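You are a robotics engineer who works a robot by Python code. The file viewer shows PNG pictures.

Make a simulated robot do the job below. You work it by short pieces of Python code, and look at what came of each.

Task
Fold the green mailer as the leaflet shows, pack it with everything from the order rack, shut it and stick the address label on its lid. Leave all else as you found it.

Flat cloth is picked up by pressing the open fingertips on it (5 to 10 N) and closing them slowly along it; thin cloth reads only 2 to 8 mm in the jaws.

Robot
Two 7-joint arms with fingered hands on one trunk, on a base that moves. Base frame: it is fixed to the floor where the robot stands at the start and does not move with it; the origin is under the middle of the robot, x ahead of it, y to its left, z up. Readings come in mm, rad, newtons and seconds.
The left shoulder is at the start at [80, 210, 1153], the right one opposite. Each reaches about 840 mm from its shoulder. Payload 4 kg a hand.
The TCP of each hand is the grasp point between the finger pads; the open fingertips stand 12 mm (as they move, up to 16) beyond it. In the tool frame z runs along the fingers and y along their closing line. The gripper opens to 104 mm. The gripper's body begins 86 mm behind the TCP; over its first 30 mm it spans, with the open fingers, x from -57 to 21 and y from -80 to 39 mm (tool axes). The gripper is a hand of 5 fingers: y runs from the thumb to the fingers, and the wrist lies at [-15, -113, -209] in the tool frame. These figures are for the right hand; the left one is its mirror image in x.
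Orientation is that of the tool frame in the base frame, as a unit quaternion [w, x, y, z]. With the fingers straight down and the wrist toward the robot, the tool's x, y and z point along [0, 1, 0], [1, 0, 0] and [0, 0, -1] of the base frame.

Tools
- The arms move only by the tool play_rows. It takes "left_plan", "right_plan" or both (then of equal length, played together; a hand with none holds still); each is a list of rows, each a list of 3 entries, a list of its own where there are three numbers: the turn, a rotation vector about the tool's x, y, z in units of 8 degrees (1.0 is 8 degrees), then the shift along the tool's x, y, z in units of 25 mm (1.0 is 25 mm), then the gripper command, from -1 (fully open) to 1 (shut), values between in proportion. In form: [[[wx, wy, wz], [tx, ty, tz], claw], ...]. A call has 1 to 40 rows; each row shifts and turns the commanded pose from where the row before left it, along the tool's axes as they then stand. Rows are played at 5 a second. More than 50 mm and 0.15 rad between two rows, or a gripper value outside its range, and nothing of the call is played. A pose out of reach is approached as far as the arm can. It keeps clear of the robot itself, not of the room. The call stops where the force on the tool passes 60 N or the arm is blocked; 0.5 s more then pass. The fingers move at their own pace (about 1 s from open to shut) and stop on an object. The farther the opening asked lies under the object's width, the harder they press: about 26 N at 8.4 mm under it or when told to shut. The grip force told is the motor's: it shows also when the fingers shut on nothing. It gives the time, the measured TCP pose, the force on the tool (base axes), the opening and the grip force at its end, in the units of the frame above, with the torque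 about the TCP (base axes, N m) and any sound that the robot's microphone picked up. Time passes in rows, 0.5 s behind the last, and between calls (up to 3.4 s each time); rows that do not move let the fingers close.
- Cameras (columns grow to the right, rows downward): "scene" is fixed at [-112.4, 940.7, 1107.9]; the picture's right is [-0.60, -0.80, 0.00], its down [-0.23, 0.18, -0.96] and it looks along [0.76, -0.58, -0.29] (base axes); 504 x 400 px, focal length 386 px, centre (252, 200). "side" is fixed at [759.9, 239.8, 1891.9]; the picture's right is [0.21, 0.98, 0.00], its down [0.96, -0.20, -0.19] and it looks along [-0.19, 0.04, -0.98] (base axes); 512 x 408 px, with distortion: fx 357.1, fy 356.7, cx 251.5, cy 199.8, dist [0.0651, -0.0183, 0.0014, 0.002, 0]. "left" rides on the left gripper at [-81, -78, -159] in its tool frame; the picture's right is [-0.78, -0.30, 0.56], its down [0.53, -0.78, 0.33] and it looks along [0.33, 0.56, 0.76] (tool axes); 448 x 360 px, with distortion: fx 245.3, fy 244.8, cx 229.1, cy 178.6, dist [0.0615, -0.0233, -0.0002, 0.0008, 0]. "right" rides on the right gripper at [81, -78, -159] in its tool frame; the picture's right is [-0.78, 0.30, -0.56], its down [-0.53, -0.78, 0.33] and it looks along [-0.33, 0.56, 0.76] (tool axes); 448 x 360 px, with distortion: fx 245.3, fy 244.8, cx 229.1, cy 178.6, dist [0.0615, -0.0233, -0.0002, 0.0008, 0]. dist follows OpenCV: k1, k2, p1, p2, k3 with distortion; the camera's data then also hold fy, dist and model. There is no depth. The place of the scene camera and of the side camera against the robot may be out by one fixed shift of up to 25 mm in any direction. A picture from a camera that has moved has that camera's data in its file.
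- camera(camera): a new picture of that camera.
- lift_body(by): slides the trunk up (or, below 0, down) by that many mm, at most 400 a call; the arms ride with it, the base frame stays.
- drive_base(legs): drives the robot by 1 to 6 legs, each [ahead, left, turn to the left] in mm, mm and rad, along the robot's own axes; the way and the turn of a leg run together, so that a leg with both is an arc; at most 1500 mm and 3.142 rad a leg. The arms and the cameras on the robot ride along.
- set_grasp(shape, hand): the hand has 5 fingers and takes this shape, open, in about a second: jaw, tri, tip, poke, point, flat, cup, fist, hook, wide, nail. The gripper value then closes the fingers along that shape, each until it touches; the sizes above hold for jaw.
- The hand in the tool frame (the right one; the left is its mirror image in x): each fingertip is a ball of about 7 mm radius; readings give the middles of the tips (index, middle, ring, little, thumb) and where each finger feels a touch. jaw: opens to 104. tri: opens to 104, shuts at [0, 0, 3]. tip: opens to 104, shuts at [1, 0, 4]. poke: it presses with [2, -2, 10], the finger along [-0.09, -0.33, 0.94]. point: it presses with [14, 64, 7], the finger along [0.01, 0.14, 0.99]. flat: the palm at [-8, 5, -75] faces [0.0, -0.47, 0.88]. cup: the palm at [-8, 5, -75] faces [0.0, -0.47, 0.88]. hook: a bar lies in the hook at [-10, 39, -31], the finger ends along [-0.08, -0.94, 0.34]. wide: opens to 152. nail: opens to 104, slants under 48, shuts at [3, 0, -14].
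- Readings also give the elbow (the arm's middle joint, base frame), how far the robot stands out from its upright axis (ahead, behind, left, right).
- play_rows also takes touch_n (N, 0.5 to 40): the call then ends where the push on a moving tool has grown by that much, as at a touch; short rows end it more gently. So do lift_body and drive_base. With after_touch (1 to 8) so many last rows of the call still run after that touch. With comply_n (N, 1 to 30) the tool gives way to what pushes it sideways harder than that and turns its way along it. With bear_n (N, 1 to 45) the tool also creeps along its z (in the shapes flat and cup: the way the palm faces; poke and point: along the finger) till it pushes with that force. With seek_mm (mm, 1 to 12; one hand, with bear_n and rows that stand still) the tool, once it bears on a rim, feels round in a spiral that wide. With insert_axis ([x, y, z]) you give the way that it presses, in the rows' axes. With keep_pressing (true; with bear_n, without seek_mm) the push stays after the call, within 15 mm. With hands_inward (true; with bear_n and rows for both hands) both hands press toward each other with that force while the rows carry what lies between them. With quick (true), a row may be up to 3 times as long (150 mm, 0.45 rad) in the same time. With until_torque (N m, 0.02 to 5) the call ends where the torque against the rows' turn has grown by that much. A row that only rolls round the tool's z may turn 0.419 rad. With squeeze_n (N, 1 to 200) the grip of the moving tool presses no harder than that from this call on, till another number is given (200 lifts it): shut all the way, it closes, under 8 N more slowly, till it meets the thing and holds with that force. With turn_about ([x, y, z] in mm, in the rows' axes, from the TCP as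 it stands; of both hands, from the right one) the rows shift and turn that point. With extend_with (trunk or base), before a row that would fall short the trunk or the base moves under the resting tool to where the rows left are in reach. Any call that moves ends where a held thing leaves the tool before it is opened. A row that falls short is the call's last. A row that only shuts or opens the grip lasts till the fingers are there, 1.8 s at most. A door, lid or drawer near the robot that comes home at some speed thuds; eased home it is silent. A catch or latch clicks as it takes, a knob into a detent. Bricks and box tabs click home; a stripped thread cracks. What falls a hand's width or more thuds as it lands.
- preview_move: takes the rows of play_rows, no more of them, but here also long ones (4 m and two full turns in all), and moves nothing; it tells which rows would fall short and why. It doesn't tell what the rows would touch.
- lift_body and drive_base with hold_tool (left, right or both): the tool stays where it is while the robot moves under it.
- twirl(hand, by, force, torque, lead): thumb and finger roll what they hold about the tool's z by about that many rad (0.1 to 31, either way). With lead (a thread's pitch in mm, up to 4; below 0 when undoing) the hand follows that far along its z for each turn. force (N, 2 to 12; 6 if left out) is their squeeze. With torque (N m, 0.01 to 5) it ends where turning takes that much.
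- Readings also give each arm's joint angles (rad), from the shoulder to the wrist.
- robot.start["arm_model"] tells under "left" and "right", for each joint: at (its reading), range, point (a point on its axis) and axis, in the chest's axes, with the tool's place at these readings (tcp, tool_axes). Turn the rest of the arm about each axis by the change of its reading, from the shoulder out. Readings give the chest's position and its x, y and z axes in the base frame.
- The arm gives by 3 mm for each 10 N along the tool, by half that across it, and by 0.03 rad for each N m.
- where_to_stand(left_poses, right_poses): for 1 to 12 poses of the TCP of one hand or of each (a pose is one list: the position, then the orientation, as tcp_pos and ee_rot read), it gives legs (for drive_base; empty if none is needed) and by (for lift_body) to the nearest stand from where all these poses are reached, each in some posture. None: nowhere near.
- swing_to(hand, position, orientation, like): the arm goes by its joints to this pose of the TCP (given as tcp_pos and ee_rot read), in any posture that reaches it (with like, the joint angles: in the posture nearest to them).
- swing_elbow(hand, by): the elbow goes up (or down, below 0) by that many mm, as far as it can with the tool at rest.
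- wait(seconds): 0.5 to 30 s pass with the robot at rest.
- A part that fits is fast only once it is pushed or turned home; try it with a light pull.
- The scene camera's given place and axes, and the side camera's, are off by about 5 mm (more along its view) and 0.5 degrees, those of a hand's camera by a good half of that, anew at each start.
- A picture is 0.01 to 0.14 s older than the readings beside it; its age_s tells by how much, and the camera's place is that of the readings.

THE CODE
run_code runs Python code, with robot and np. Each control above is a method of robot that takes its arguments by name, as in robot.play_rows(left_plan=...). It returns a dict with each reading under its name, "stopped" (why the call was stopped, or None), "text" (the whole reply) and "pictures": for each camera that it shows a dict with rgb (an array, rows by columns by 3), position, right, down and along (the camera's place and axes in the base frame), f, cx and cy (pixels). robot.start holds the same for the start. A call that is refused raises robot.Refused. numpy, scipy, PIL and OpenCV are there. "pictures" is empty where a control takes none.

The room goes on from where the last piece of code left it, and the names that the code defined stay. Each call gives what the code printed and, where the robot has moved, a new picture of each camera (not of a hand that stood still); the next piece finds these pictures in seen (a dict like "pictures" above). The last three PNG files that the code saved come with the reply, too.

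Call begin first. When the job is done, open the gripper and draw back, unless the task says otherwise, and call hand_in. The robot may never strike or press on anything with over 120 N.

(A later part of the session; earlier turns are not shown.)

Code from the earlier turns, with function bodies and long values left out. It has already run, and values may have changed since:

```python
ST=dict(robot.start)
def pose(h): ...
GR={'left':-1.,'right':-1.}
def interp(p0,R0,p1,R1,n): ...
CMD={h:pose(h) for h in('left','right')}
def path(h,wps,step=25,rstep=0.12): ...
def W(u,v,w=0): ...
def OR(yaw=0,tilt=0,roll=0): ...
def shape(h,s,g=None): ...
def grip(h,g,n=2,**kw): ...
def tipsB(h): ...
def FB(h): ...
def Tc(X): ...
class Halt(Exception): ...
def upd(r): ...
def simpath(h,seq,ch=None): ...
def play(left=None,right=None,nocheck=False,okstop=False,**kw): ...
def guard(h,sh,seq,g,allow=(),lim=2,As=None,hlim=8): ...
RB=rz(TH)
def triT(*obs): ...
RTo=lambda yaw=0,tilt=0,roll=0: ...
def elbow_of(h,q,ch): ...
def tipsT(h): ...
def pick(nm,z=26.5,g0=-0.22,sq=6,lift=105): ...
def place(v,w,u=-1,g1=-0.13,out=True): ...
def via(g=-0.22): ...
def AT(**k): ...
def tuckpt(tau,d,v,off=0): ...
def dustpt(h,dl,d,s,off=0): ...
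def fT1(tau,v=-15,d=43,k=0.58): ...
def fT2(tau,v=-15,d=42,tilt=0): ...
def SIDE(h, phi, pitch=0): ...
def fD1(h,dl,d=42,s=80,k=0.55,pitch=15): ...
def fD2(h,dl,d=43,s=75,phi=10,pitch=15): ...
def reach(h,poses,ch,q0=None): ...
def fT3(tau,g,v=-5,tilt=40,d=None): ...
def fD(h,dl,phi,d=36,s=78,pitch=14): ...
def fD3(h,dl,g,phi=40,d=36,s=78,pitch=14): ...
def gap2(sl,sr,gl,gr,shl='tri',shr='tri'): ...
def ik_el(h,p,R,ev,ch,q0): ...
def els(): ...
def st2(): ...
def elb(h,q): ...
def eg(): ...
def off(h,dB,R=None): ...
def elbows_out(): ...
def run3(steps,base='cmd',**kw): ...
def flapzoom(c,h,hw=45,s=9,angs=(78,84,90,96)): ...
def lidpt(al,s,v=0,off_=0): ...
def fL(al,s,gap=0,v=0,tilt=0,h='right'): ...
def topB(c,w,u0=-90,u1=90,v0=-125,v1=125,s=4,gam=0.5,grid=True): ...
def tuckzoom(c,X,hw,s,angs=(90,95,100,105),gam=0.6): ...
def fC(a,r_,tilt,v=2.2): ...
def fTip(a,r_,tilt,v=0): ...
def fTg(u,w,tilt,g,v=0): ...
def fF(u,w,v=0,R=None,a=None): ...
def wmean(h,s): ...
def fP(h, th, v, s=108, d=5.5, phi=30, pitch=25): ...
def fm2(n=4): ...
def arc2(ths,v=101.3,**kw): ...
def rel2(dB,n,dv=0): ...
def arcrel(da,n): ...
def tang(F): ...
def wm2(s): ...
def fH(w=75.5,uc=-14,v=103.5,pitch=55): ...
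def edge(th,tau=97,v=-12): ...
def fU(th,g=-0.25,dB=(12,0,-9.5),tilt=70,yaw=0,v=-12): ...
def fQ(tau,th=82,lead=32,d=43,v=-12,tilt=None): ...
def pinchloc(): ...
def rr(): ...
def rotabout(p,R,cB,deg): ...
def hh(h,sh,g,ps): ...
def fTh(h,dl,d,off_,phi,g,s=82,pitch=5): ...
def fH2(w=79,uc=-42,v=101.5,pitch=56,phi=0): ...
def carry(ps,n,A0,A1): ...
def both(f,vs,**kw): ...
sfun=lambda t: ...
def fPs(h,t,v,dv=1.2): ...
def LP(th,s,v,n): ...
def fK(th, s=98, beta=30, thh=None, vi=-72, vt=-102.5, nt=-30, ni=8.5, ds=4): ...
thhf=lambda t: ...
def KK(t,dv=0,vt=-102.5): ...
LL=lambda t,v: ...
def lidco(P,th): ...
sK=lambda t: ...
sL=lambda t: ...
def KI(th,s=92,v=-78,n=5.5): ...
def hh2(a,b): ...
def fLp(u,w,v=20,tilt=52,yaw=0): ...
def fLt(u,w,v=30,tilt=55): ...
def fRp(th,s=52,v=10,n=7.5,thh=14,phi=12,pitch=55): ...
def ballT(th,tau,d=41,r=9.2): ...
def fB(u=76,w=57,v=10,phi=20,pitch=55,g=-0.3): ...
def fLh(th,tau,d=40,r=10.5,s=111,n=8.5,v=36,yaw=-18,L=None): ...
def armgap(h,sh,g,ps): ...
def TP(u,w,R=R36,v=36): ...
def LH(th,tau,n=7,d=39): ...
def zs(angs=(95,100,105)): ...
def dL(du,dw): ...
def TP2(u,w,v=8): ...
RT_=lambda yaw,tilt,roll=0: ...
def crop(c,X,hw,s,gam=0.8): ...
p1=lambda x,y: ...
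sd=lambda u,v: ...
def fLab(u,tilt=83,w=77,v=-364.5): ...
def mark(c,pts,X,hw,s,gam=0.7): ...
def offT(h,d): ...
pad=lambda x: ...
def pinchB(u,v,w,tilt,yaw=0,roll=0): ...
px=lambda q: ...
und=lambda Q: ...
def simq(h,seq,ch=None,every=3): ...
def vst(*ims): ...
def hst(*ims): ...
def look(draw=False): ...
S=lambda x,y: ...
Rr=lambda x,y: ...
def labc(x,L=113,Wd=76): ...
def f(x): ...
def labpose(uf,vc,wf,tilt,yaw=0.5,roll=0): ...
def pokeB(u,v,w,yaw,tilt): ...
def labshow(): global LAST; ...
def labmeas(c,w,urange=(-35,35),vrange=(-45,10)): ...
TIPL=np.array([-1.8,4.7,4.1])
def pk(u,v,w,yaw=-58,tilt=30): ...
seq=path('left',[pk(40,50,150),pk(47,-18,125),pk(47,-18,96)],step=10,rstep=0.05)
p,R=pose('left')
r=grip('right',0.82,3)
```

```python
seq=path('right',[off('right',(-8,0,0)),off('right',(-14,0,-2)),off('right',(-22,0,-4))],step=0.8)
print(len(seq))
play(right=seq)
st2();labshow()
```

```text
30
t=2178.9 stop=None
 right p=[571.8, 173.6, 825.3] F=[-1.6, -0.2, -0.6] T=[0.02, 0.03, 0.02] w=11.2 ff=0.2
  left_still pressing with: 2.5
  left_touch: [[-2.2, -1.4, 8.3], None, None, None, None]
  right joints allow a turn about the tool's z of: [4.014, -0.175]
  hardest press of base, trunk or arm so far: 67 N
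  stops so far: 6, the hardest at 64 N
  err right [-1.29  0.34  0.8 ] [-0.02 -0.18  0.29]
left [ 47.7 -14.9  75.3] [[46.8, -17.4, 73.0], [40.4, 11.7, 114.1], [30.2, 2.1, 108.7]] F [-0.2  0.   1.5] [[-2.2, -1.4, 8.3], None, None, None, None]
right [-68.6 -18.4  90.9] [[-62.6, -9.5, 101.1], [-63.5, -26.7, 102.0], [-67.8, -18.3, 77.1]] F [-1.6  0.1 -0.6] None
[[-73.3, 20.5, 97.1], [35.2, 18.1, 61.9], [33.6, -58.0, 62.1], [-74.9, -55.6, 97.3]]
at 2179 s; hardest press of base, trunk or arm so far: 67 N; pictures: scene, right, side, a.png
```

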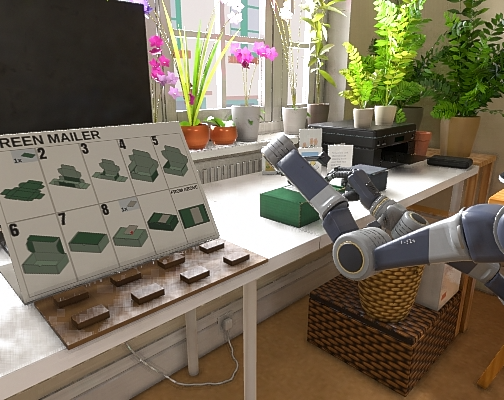

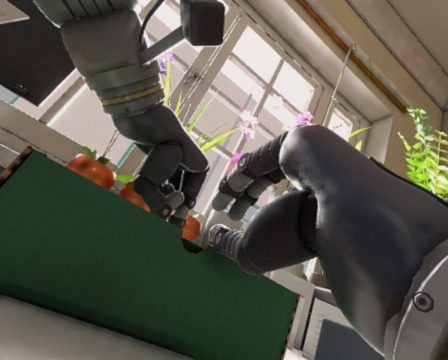

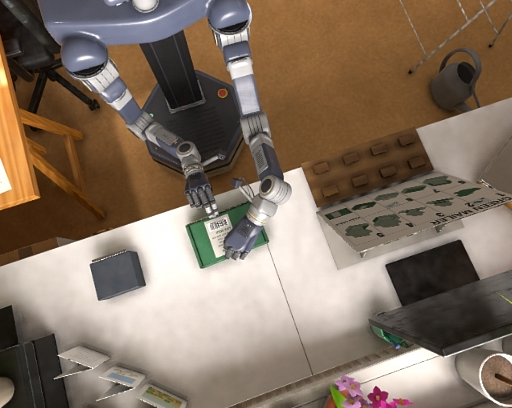

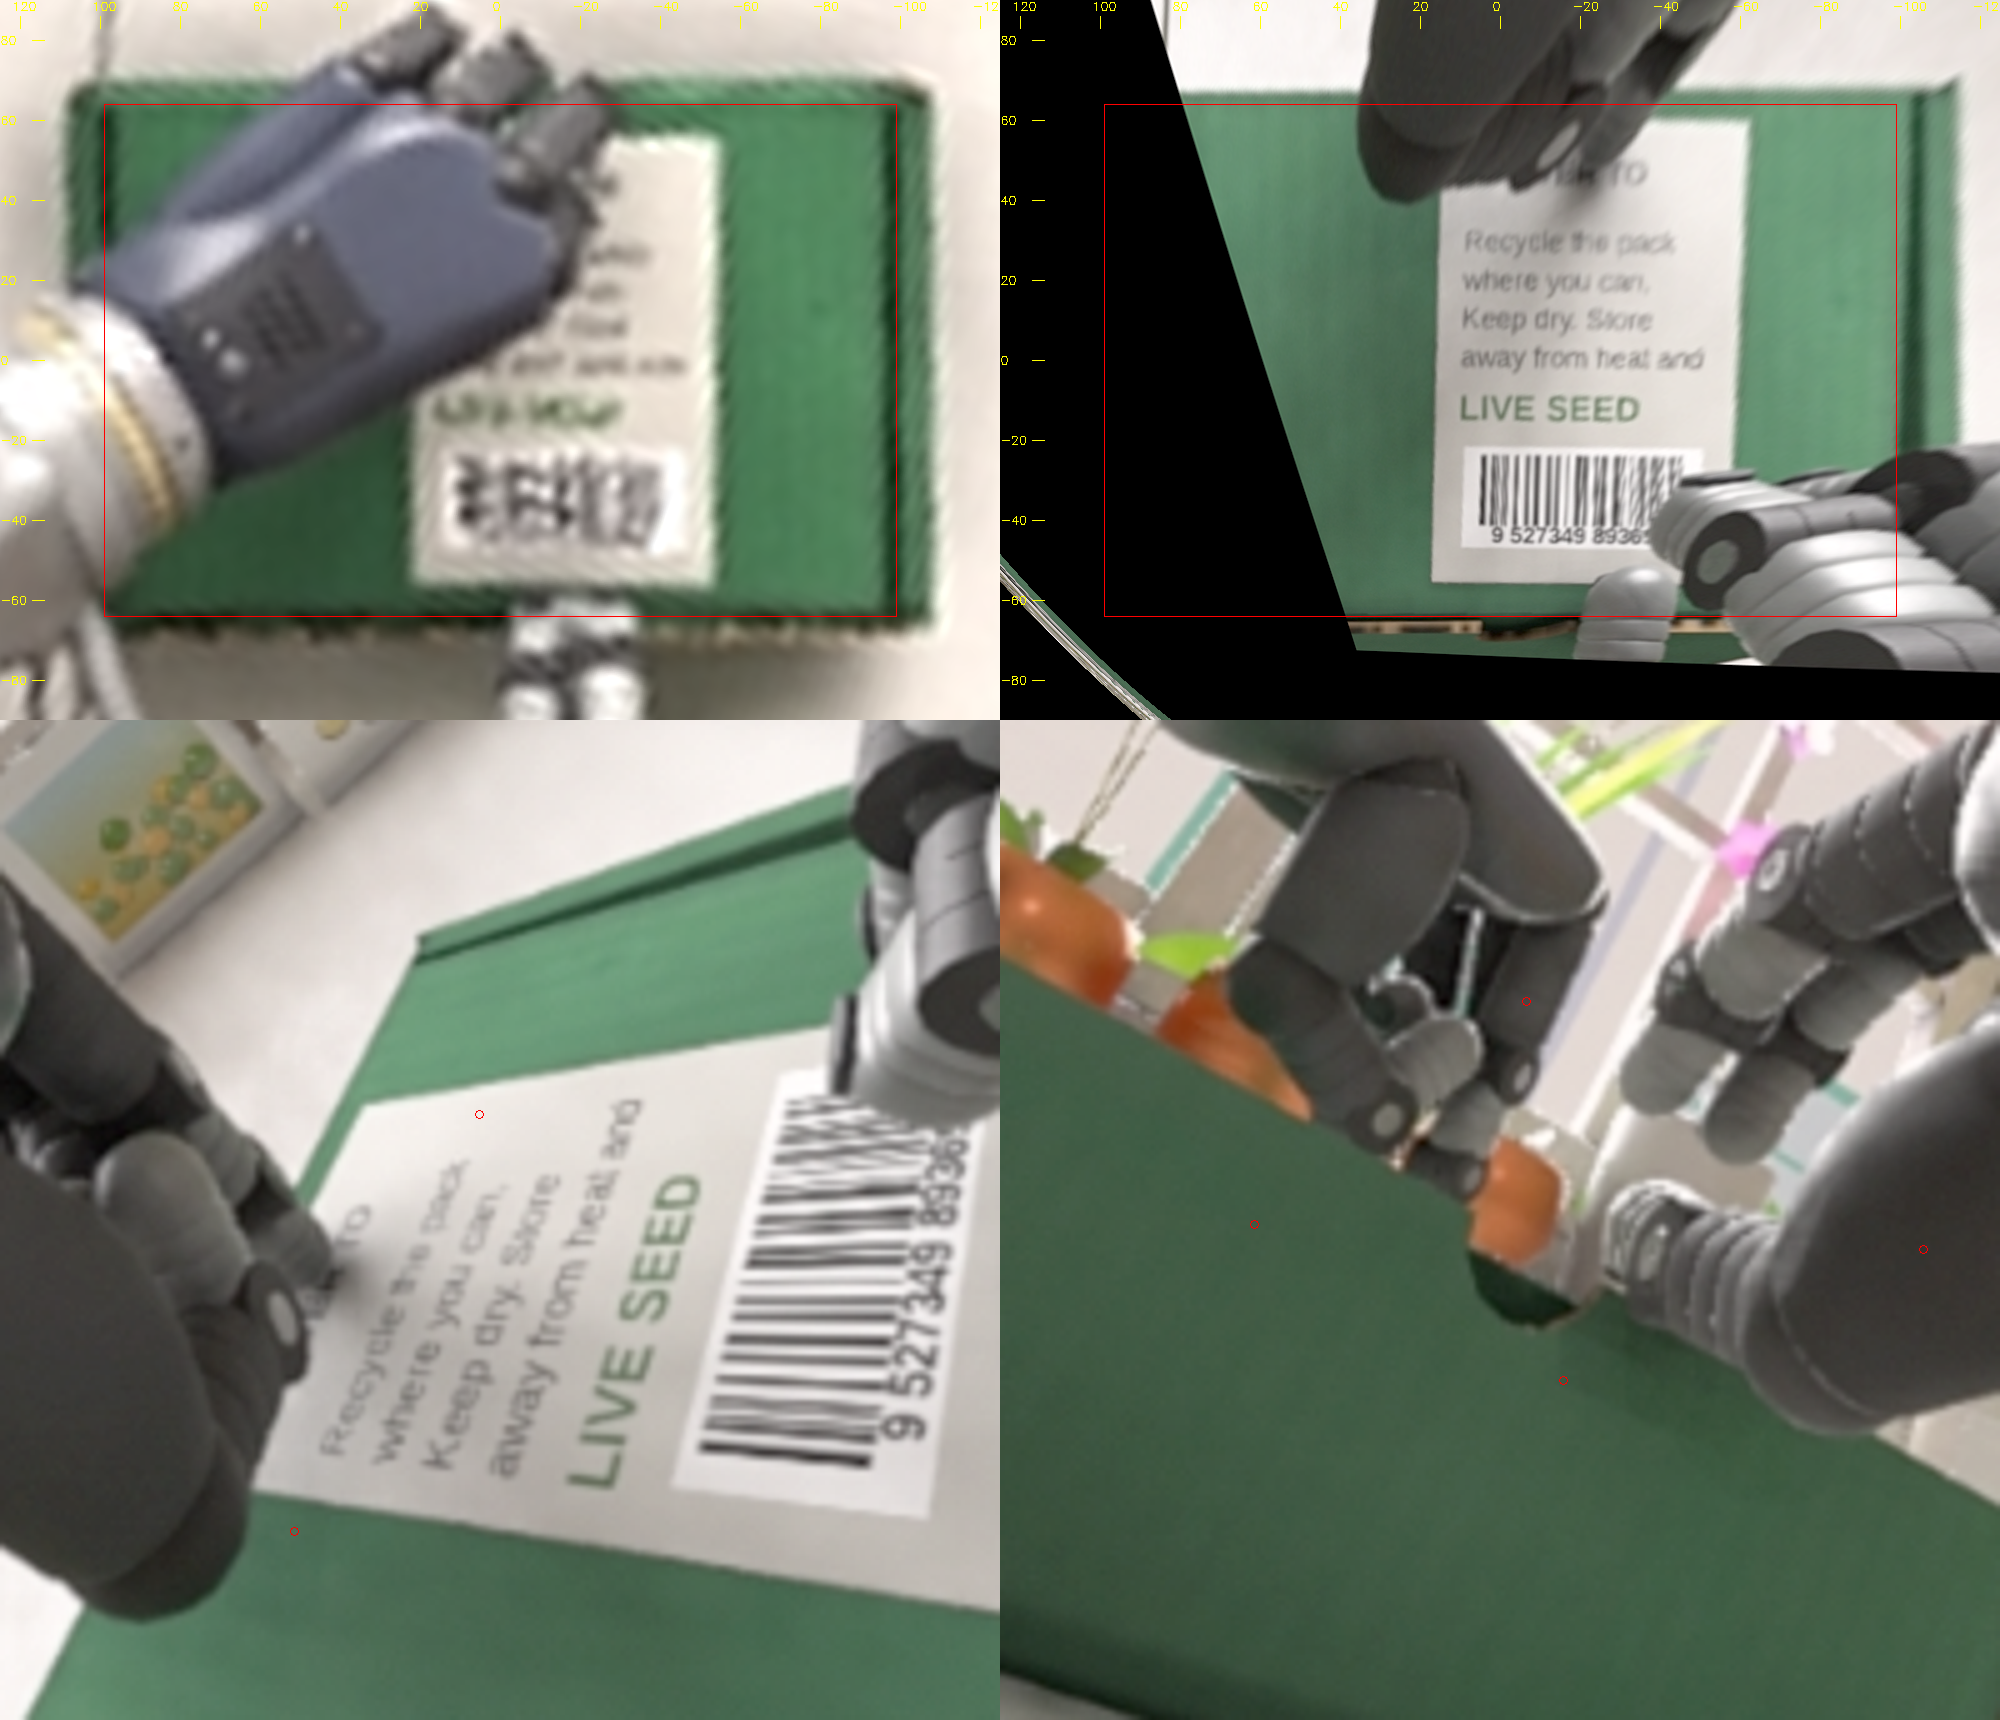

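```python
seq=path('right',[off('right',(-15,0,6)),(W(-115,-70,150),OR(8,62))],step=10,rstep=0.05)
guard('right','tri',seq,GR['right']);play(right=seq,quiet=True)
def bear(F,n=8):
    r=upd(robot.play_rows(left_plan=[[[0,0,0],[0,0,0],GR['left']]]*n,bear_n=F));return r
r=bear(8,12);print(r['stopped'],FB('left'),tipsB('left')[0], [l for l in r['text'].split('\n') if 'sound' in l or 'heard' in l])
TIPL=np.array([-2.5,0.3,3.2])
def press(u,v,F=7,n=8,yaw=-58,tilt=30,w0=78):
    t=tipsB('left')[0]
    seq=path('left',[off('left',(0,0,max(0,84-t[2]))),pk(u,v,84,yaw,tilt),pk(u,v,w0,yaw,tilt)],step=8,rstep=0.05)
    play(left=seq,quiet=True)
    p,R=pose('left');r=play(left=interp(p,R,p+[0,0,-12],R,8),touch_n=2,quiet=True)
    if not r['stopped']: print('no touch at',u,v,tipsB('left')[0]);raise Halt()
    r=bear(F,n)
    print((u,v),'tip',tipsB('left')[0].round(1),'F',FB('left').round(1),r['stopped'],[l for l in r['text'].split('\n') if 'sound' in l or 'hear' in l])
press(0,-17,8,12)
seq=path('left',[off('left',(0,0,15)),pk(-5,70,130)],step=10);play(left=seq,quiet=True)
labshow();print(labmeas(LAST['side'],67))
```

```text
clear right {}
  hands (54.5, 'f0', 'cam', 1)
None [-0.54  0.39  8.7 ] [ 47.84 -17.79  71.7 ] []
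stopped: stopped in row 4 (left hand): the force on the tool changed by as much as was asked; the commanded pose now lies on the row's line, as far along as the tool got
(0, -17) tip [  2.9 -16.9  71.3] F [-0.1 -1.9  9.2] None []
[[-121.7, -31.2, 158.7], [-28.8, -19.5, 93.6], [-19.0, -95.0, 94.0], [-112.0, -106.6, 159.1]]
{'lab_left': (21.5, -0.8), 'lab_right': (-54.0, -0.8), 'lab_far': (56.1, -0.5), 'lab_near': (-56.1, -1.2), 'box_left': (108.5, 2.4), 'box_right': (-108.2, 0.4), 'box_far': (70.3, 0.2)}
at 2193 s; hardest press of base, trunk or arm so far: 67 N; pictures: scene, right, left, side, a.png
```

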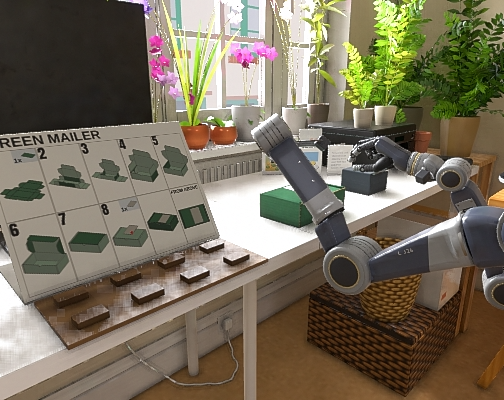

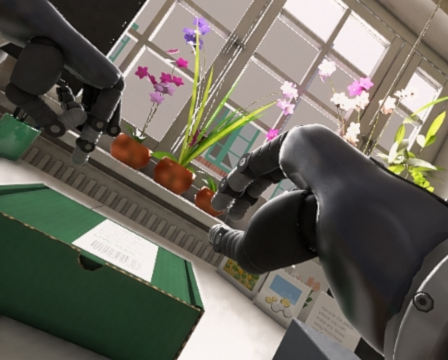

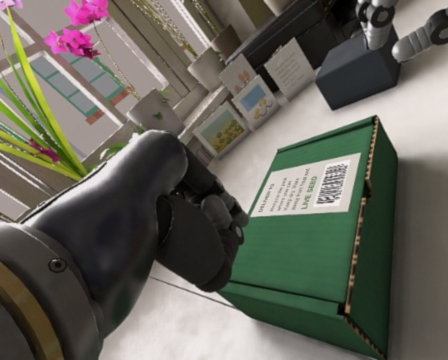

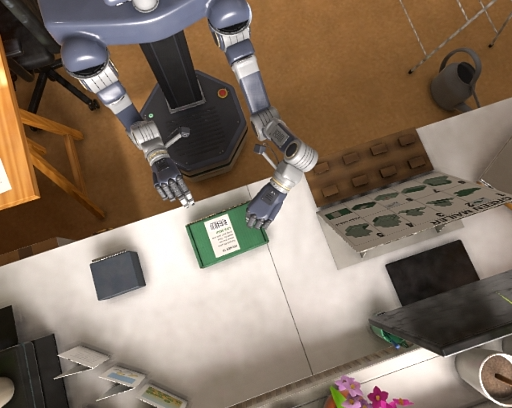

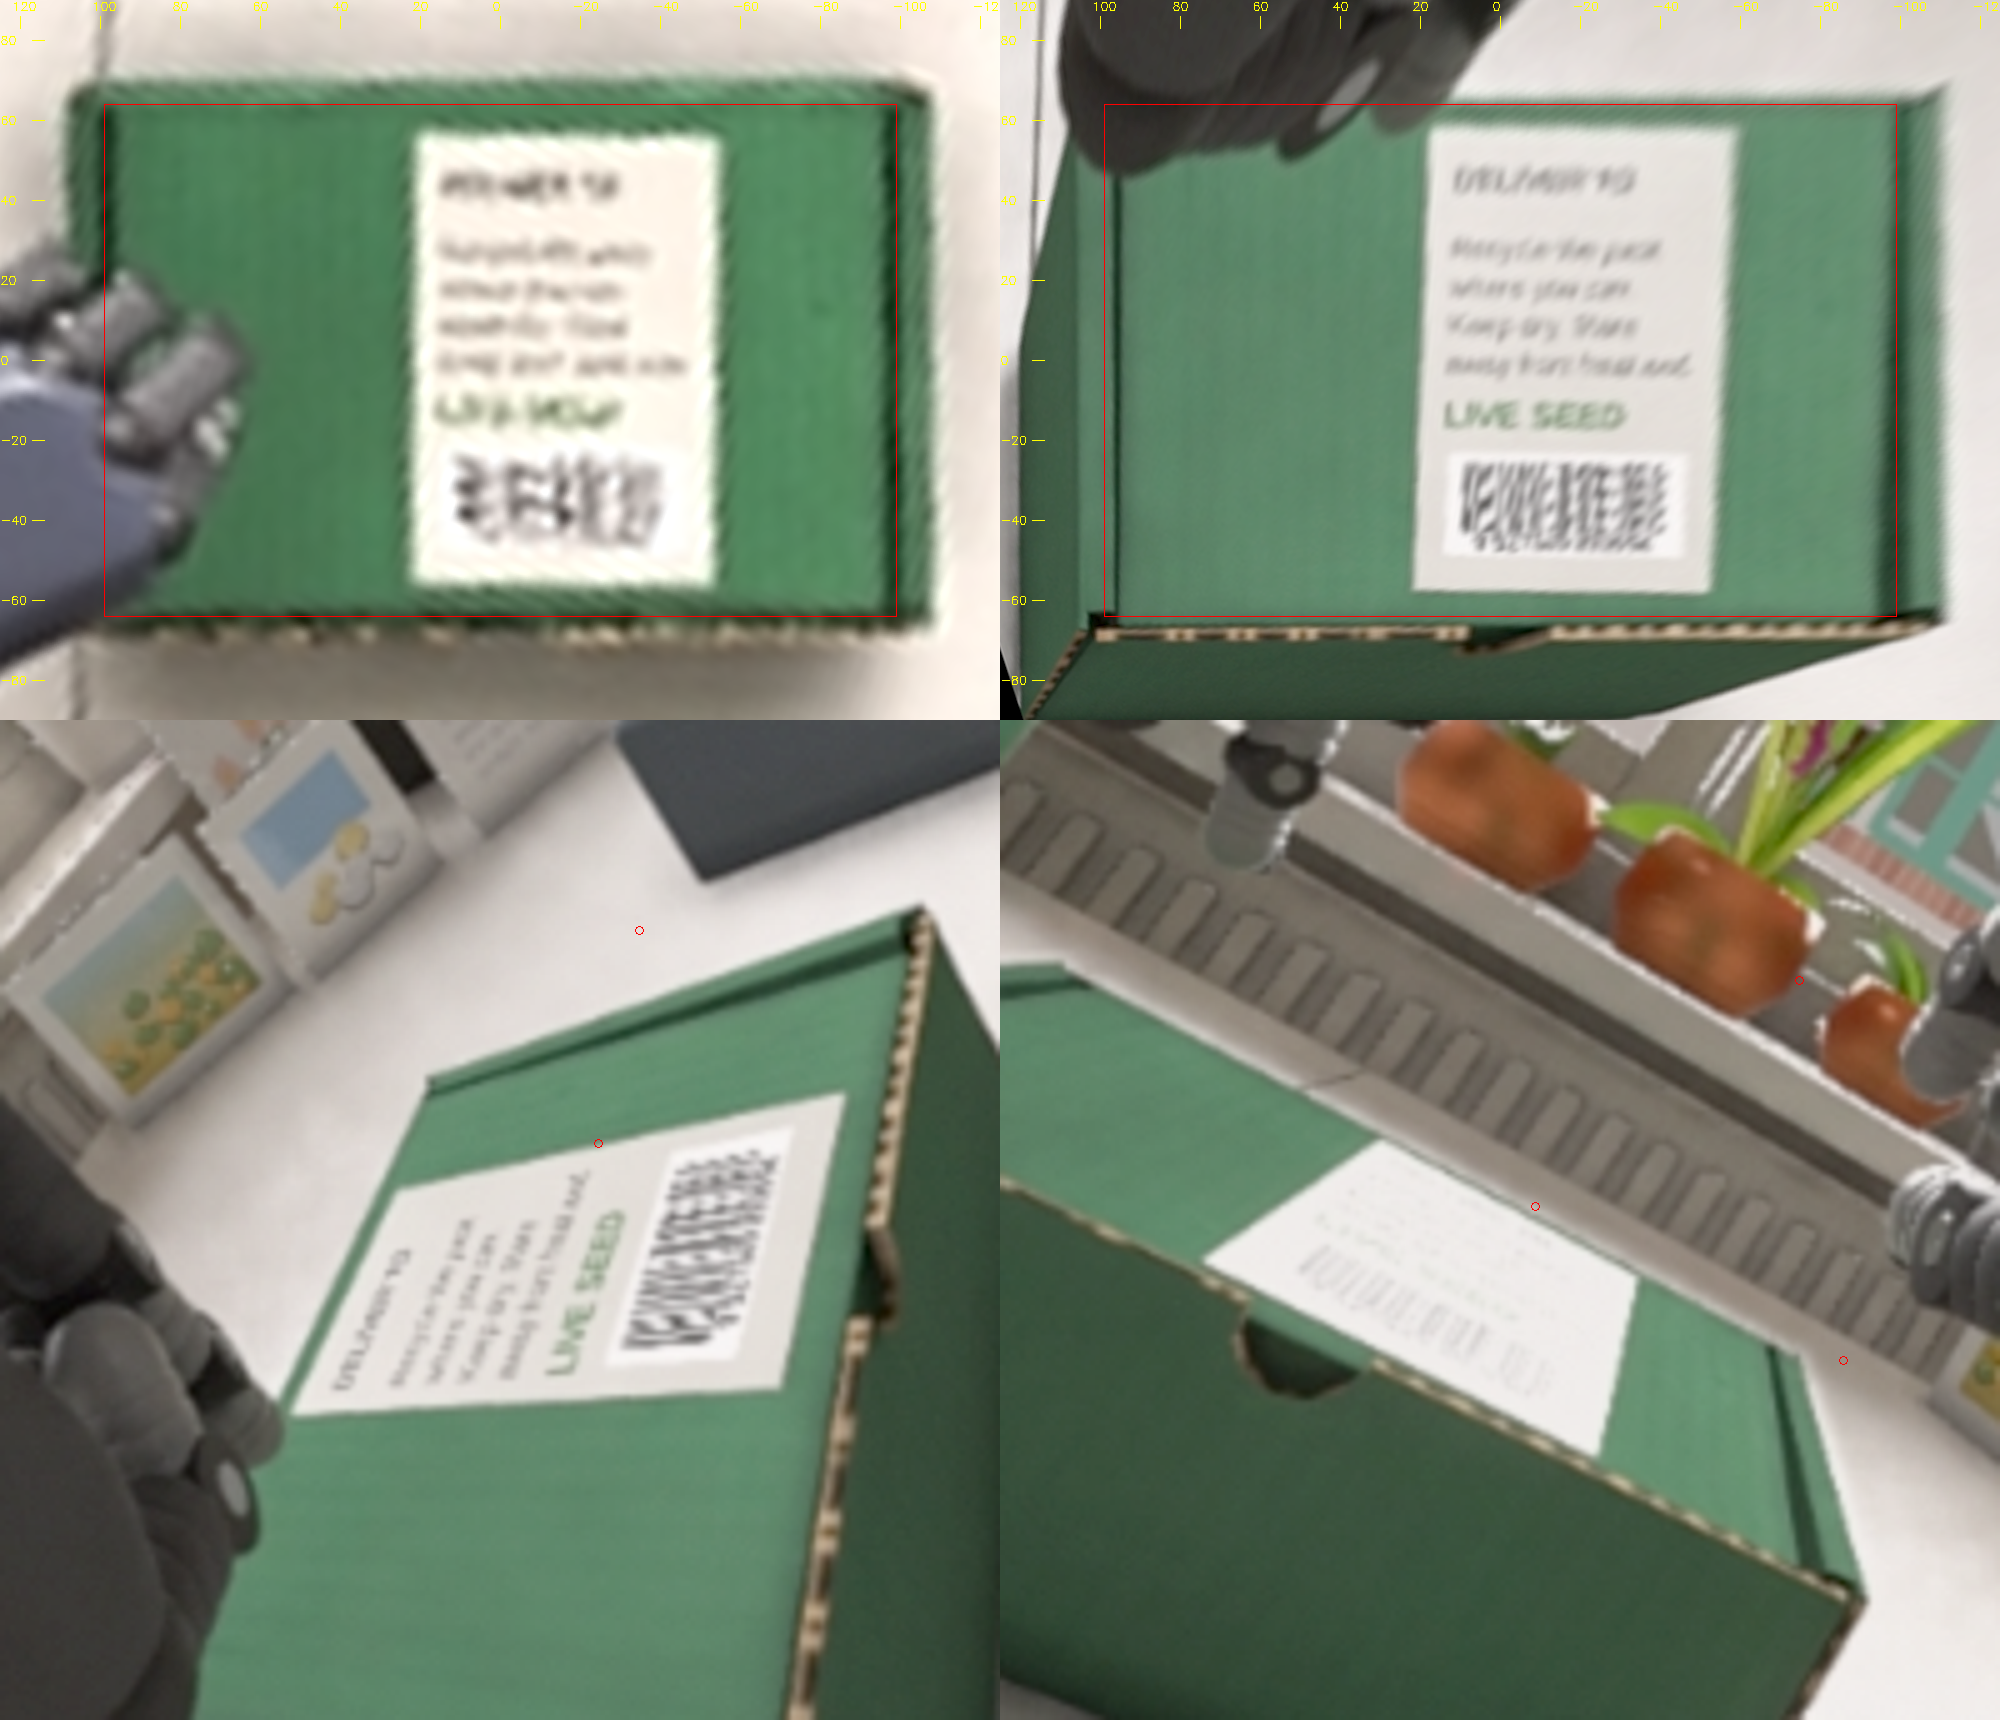

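```python
seq=path('right',[(W(-125,-170,165),OR(15,55))],step=15,rstep=0.05)
guard('right','tri',seq,GR['right']);play(right=seq,quiet=True)
pts=[(47,12),(47,-16),(47,-44),(24,-44),(24,-16),(24,12),(0,12),(0,-44),(-23,-44),(-23,-16),(-23,12),(-46,12),(-46,-16),(-46,-44)]
guard('left','poke',[pk(u,v,90) for u,v in pts],1)
play(left=path('left',[pk(47,12,95)],step=10),quiet=True)
for u,v in pts: press(u,v,8,8)
seq=path('left',[off('left',(0,0,15)),pk(-5,80,135)],step=10);play(left=seq,quiet=True)
eg()
labshow();print(labmeas(LAST['side'],67))
```

```text
clear right {}
  hands (160.8, 'tip0', 'f0', 0)
clear left {}
  hands (122.5, 'palm', 'tip0', 13)
stopped: stopped in row 6 (left hand): the force on the tool changed by as much as was asked; the commanded pose now lies on the row's line, as far along as the tool got
(47, 12) tip [45.7 13.8 72.2] F [-1.7  1.6  6.7] None []
stopped: stopped in row 3 (left hand): the force on the tool changed by as much as was asked; the commanded pose now lies on the row's line, as far along as the tool got
(47, -16) tip [ 50.8 -18.2  74.8] F [ 0.2 -1.4  7.1] None []
stopped: stopped in row 3 (left hand): the force on the tool changed by as much as was asked; the commanded pose now lies on the row's line, as far along as the tool got
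(47, -44) tip [ 50.1 -46.7  72. ] F [ 1.  -2.6  7.9] None []
stopped: stopped in row 3 (left hand): the force on the tool changed by as much as was asked; the commanded pose now lies on the row's line, as far along as the tool got
(24, -44) tip [ 25.4 -42.4  71.6] F [-0.4  0.2  8.4] None []
stopped: stopped in row 3 (left hand): the force on the tool changed by as much as was asked; the commanded pose now lies on the row's line, as far along as the tool got
(24, -16) tip [ 28.3 -20.7  74.3] F [-2.3  2.8  6.1] None []
stopped: stopped in row 3 (left hand): the force on the tool changed by as much as was asked; the commanded pose now lies on the row's line, as far along as the tool got
(24, 12) tip [26.9 12.2 72.5] F [-1.4  0.2  8.8] None []
stopped: stopped in row 4 (left hand): the force on the tool changed by as much as was asked; the commanded pose now lies on the row's line, as far along as the tool got
(0, 12) tip [ 0.3  9.7 72.4] F [-0.4 -0.2  7.2] None []
stopped: stopped in row 3 (left hand): the force on the tool changed by as much as was asked; the commanded pose now lies on the row's line, as far along as the tool got
(0, -44) tip [  2.1 -43.8  71.8] F [-0.4 -0.1  7.2] None []
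stopped: stopped in row 4 (left hand): the force on the tool changed by as much as was asked; the commanded pose now lies on the row's line, as far along as the tool got
(-23, -44) tip [-20.9 -49.1  71.1] F [ 1.4 -1.1  9.5] None []
stopped: stopped in row 3 (left hand): the force on the tool changed by as much as was asked; the commanded pose now lies on the row's line, as far along as the tool got
(-23, -16) tip [-21.6 -15.1  71.4] F [-2.5  0.7  6.8] None []
stopped: stopped in row 4 (left hand): the force on the tool changed by as much as was asked; the commanded pose now lies on the row's line, as far along as the tool got
(-23, 12) tip [-21.5  11.8  69.6] F [-2.2  1.5  7.9] None []
stopped: stopped in row 5 (left hand): the force on the tool changed by as much as was asked; the commanded pose now lies on the row's line, as far along as the tool got
(-46, 12) tip [-43.8  10.2  70.3] F [-0.9  1.2  7.5] None []
stopped: stopped in row 4 (left hand): the force on the tool changed by as much as was asked; the commanded pose now lies on the row's line, as far along as the tool got
(-46, -16) tip [-44.1 -15.3  69.4] F [-1.1  0.2  7.2] None []
stopped: stopped in row 4 (left hand): the force on the tool changed by as much as was asked; the commanded pose now lies on the row's line, as far along as the tool got
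(-46, -44) tip [-44.4 -45.4  69.8] F [-2.1  0.2  9.1] None []
elbows [[343.0, 240.0, -132.0], [218.0, -230.0, -264.0]] j6 -1.539 -1.208
 elbow gap 504.0
[[-137.5, -133.5, 171.7], [-54.7, -112.8, 96.0], [-35.6, -186.5, 96.7], [-118.3, -207.2, 172.4]]
{'lab_left': (21.2, -0.8), 'lab_right': (-54.4, -0.9), 'lab_far': (56.6, -0.5), 'lab_near': (-55.6, -1.6), 'box_left': (108.4, 0.9), 'box_right': (-108.6, 0.4), 'box_far': (70.7, 0.3)}
at 2271 s; hardest press of base, trunk or arm so far: 67 N; pictures: scene, right, left, side, a.png
```

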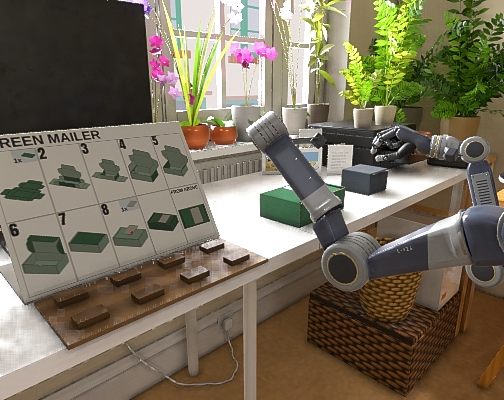

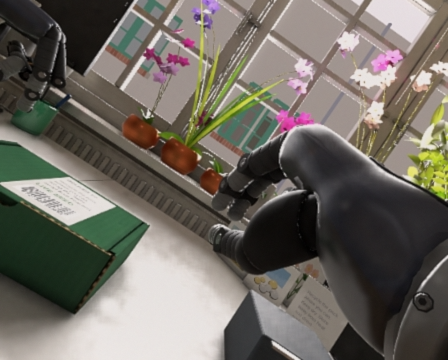

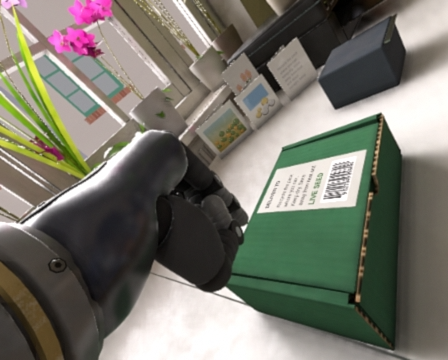

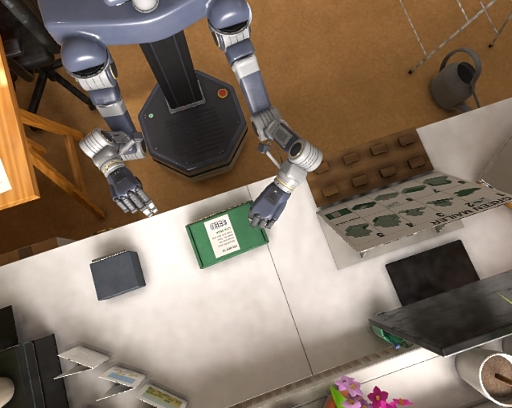

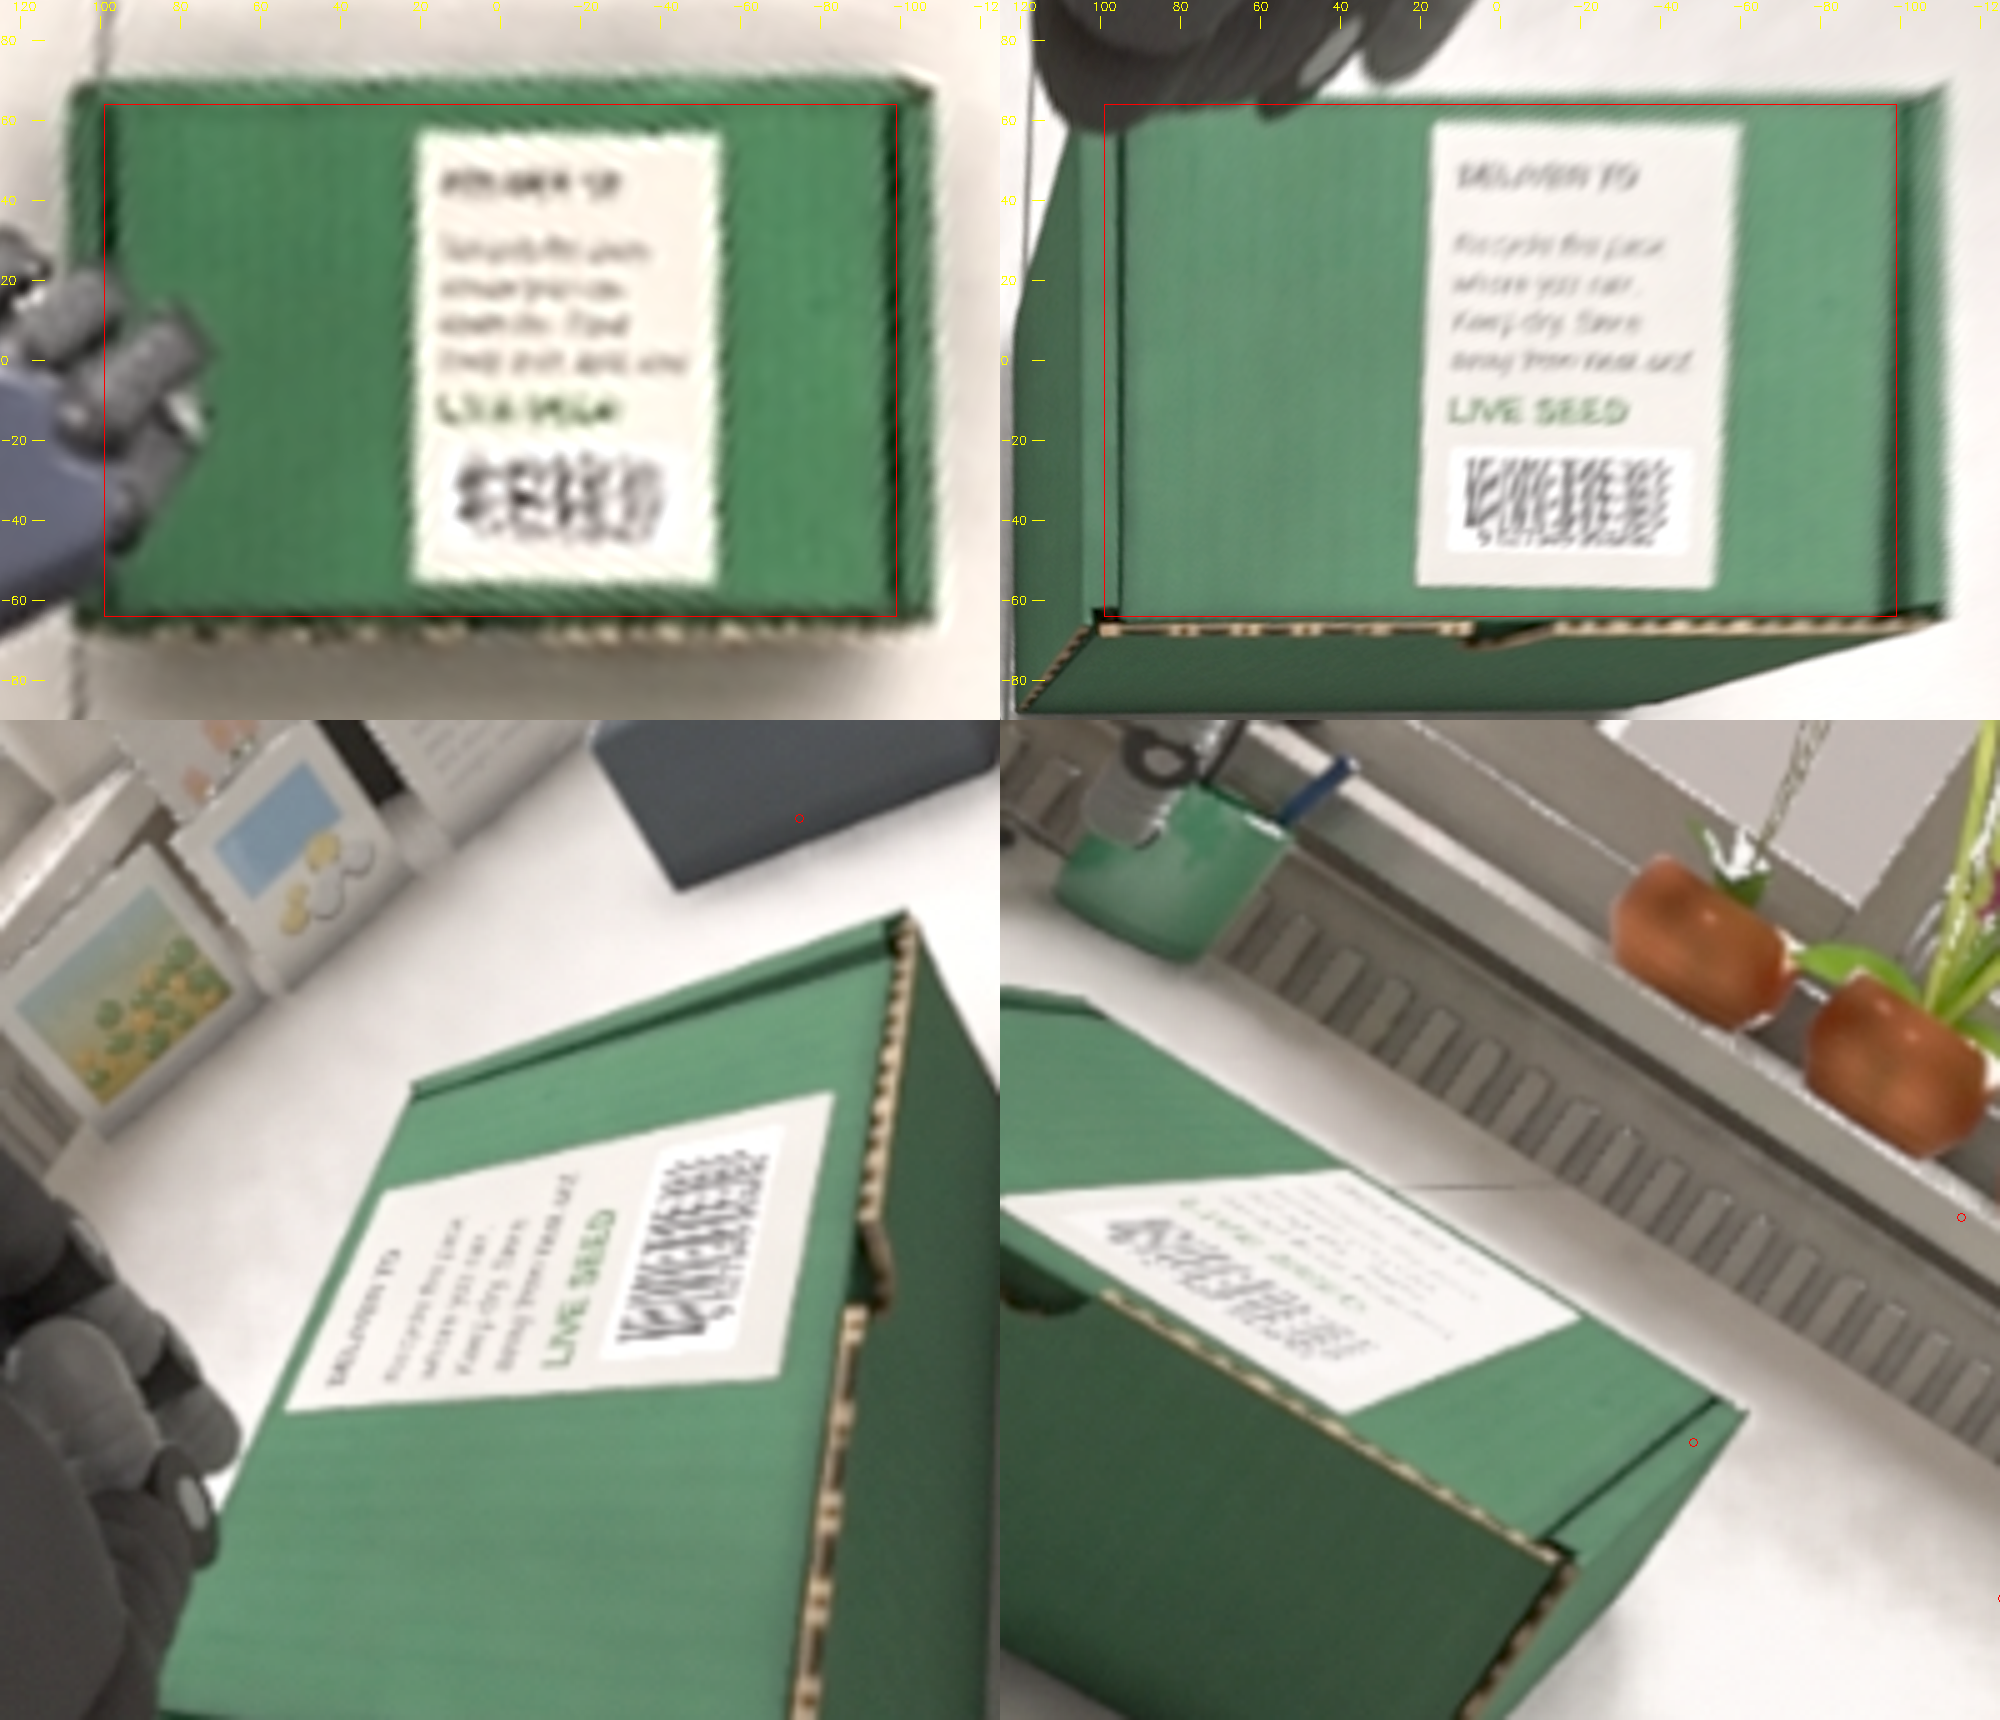

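```python
shape('right','jaw');shape('right','poke');print(ST['right_fingertips'])
TIPR=np.array([2.5,0.3,3.2])
def pkr(u,v,w,yaw=30,tilt=35):
    R=OR(yaw,tilt);return (W(u,v,w)-R@TIPR,R)
for yw in (15,30,45):
  for uu in (-30,0):
    ps=pkr(uu,-84,71,yw)
    print(yw,uu,min(hh2(('poke',1,*pk(u,-44,71)),('poke',1,*ps)) for u in range(-46,50,8)),simpath('right',path('right',[pkr(uu,-84,120,yw),ps]))[:3])
```

```text
[[2.3, -1.0, 3.3], [-9.0, -4.3, -43.9], [-24.7, -7.3, -50.5], [-37.7, -8.8, -55.3], [13.6, 1.2, -36.3]]
15 -30 (23.8, 'f1', 'f0') (np.float64(-1.2249416019586736), np.float64(0.4340650968511053), np.float64(0.06327039493717496))
15 0 (22.9, 'f1', 'f0') (np.float64(-1.1613115317785312), np.float64(0.44110357259625266), np.float64(0.04889626636165683))
30 -30 (25.5, 'f1', 'f0') (np.float64(-1.2436550994337596), np.float64(0.45264436153914067), np.float64(0.03508378029139073))
30 0 (24.7, 'f1', 'f0') (np.float64(-1.1946740379798992), np.float64(0.45710755121562885), np.float64(0.046910812860816026))
45 -30 (26.4, 'f1', 'f1') (np.float64(-1.2510428937856575), np.float64(0.4735318704850129), np.float64(0.10030414628733544))
45 0 (26.3, 'f1', 'f0') (np.float64(-1.235827332946951), np.float64(0.4748028890521545), np.float64(0.12675752160974896))
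at 2274 s; hardest press of base, trunk or arm so far: 67 N; pictures: scene, right, side
```

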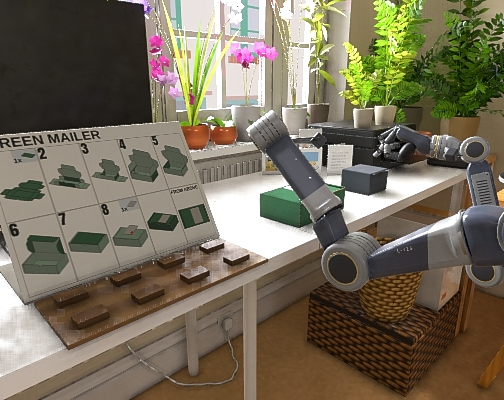

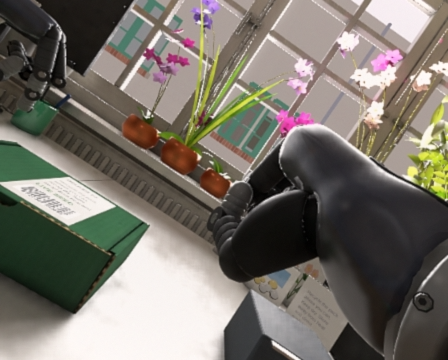

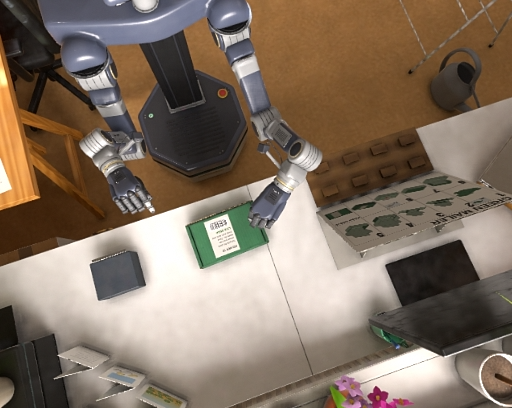

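```python
seq=path('right',[pkr(-20,-100,130,38),pkr(0,-83,100,38),pkr(0,-83,80,38)],step=12,rstep=0.06)
guard('right','poke',seq,1,allow=('lid','side_R','innerR','flapR'),lim=-20)
play(right=seq,quiet=True)
p,R=pose('right');r=play(right=interp(p,R,p+[0,0,-12],R,8),touch_n=2,quiet=True)
r=upd(robot.play_rows(right_plan=[[[0,0,0],[0,0,0],GR['right']]]*8,bear_n=8,keep_pressing=True));st2()
play(left=path('left',[pk(-45,12,95)],step=10),quiet=True)
press(-45,12,6,5)
w_=tipsB('left')[0][2]
def stroke(wp,F=6):
    p,R=pose('left');t=tipsB('left')[0]
    seq=path('left',[(p+RB@[u-t[0],v-t[1],0],R) for u,v in wp],step=6)
    r=play(left=seq,bear_n=F,quiet=True);st2();return r
stroke([(46,12),(46,-2),(-45,-2)])
look()
```

```text
clear right {}
  hands (149.3, 'f0', 'tip0', 14)
stopped: stopped in row 8 (right hand): the force on the tool changed by as much as was asked; the commanded pose now lies on the row's line, as far along as the tool got
left [ -3.2  81.6 132.5] [[-4.0, 79.0, 129.8], [-9.9, 108.3, 171.4], [-20.3, 98.7, 166.1]] F [0.8 0.2 0. ] None
right [ -1.3 -85.   73.5] [[-0.8, -82.1, 71.5], [-20.0, -110.8, 109.4], [-25.6, -95.4, 105.9]] F [-2.3 -0.8  8.5] [[3.0, -0.2, 7.3], None, None, None, None]
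stopped: stopped in row 7 (left hand): the force on the tool changed by as much as was asked; the commanded pose now lies on the row's line, as far along as the tool got
(-45, 12) tip [-43.5  11.4  70.2] F [-1.2 -0.6  5.6] None []
left [-42.4   2.6  74.9] [[-46.8, 3.9, 71.9], [-50.3, 29.3, 113.5], [-60.4, 19.5, 108.1]] F [1.9 0.1 8.3] [[-4.5, -2.4, 8.6], None, None, None, None]
right [ -1.8 -85.   77.1] [[-10.0, -86.0, 73.2], [-20.4, -110.9, 113.0], [-26.0, -95.5, 109.5]] F [-1.4  1.8  7.7] [[6.3, -6.0, 8.2], None, None, None, None]
at 2296 s; hardest press of base, trunk or arm so far: 67 N; pictures: scene, right, left, side, a.png
```

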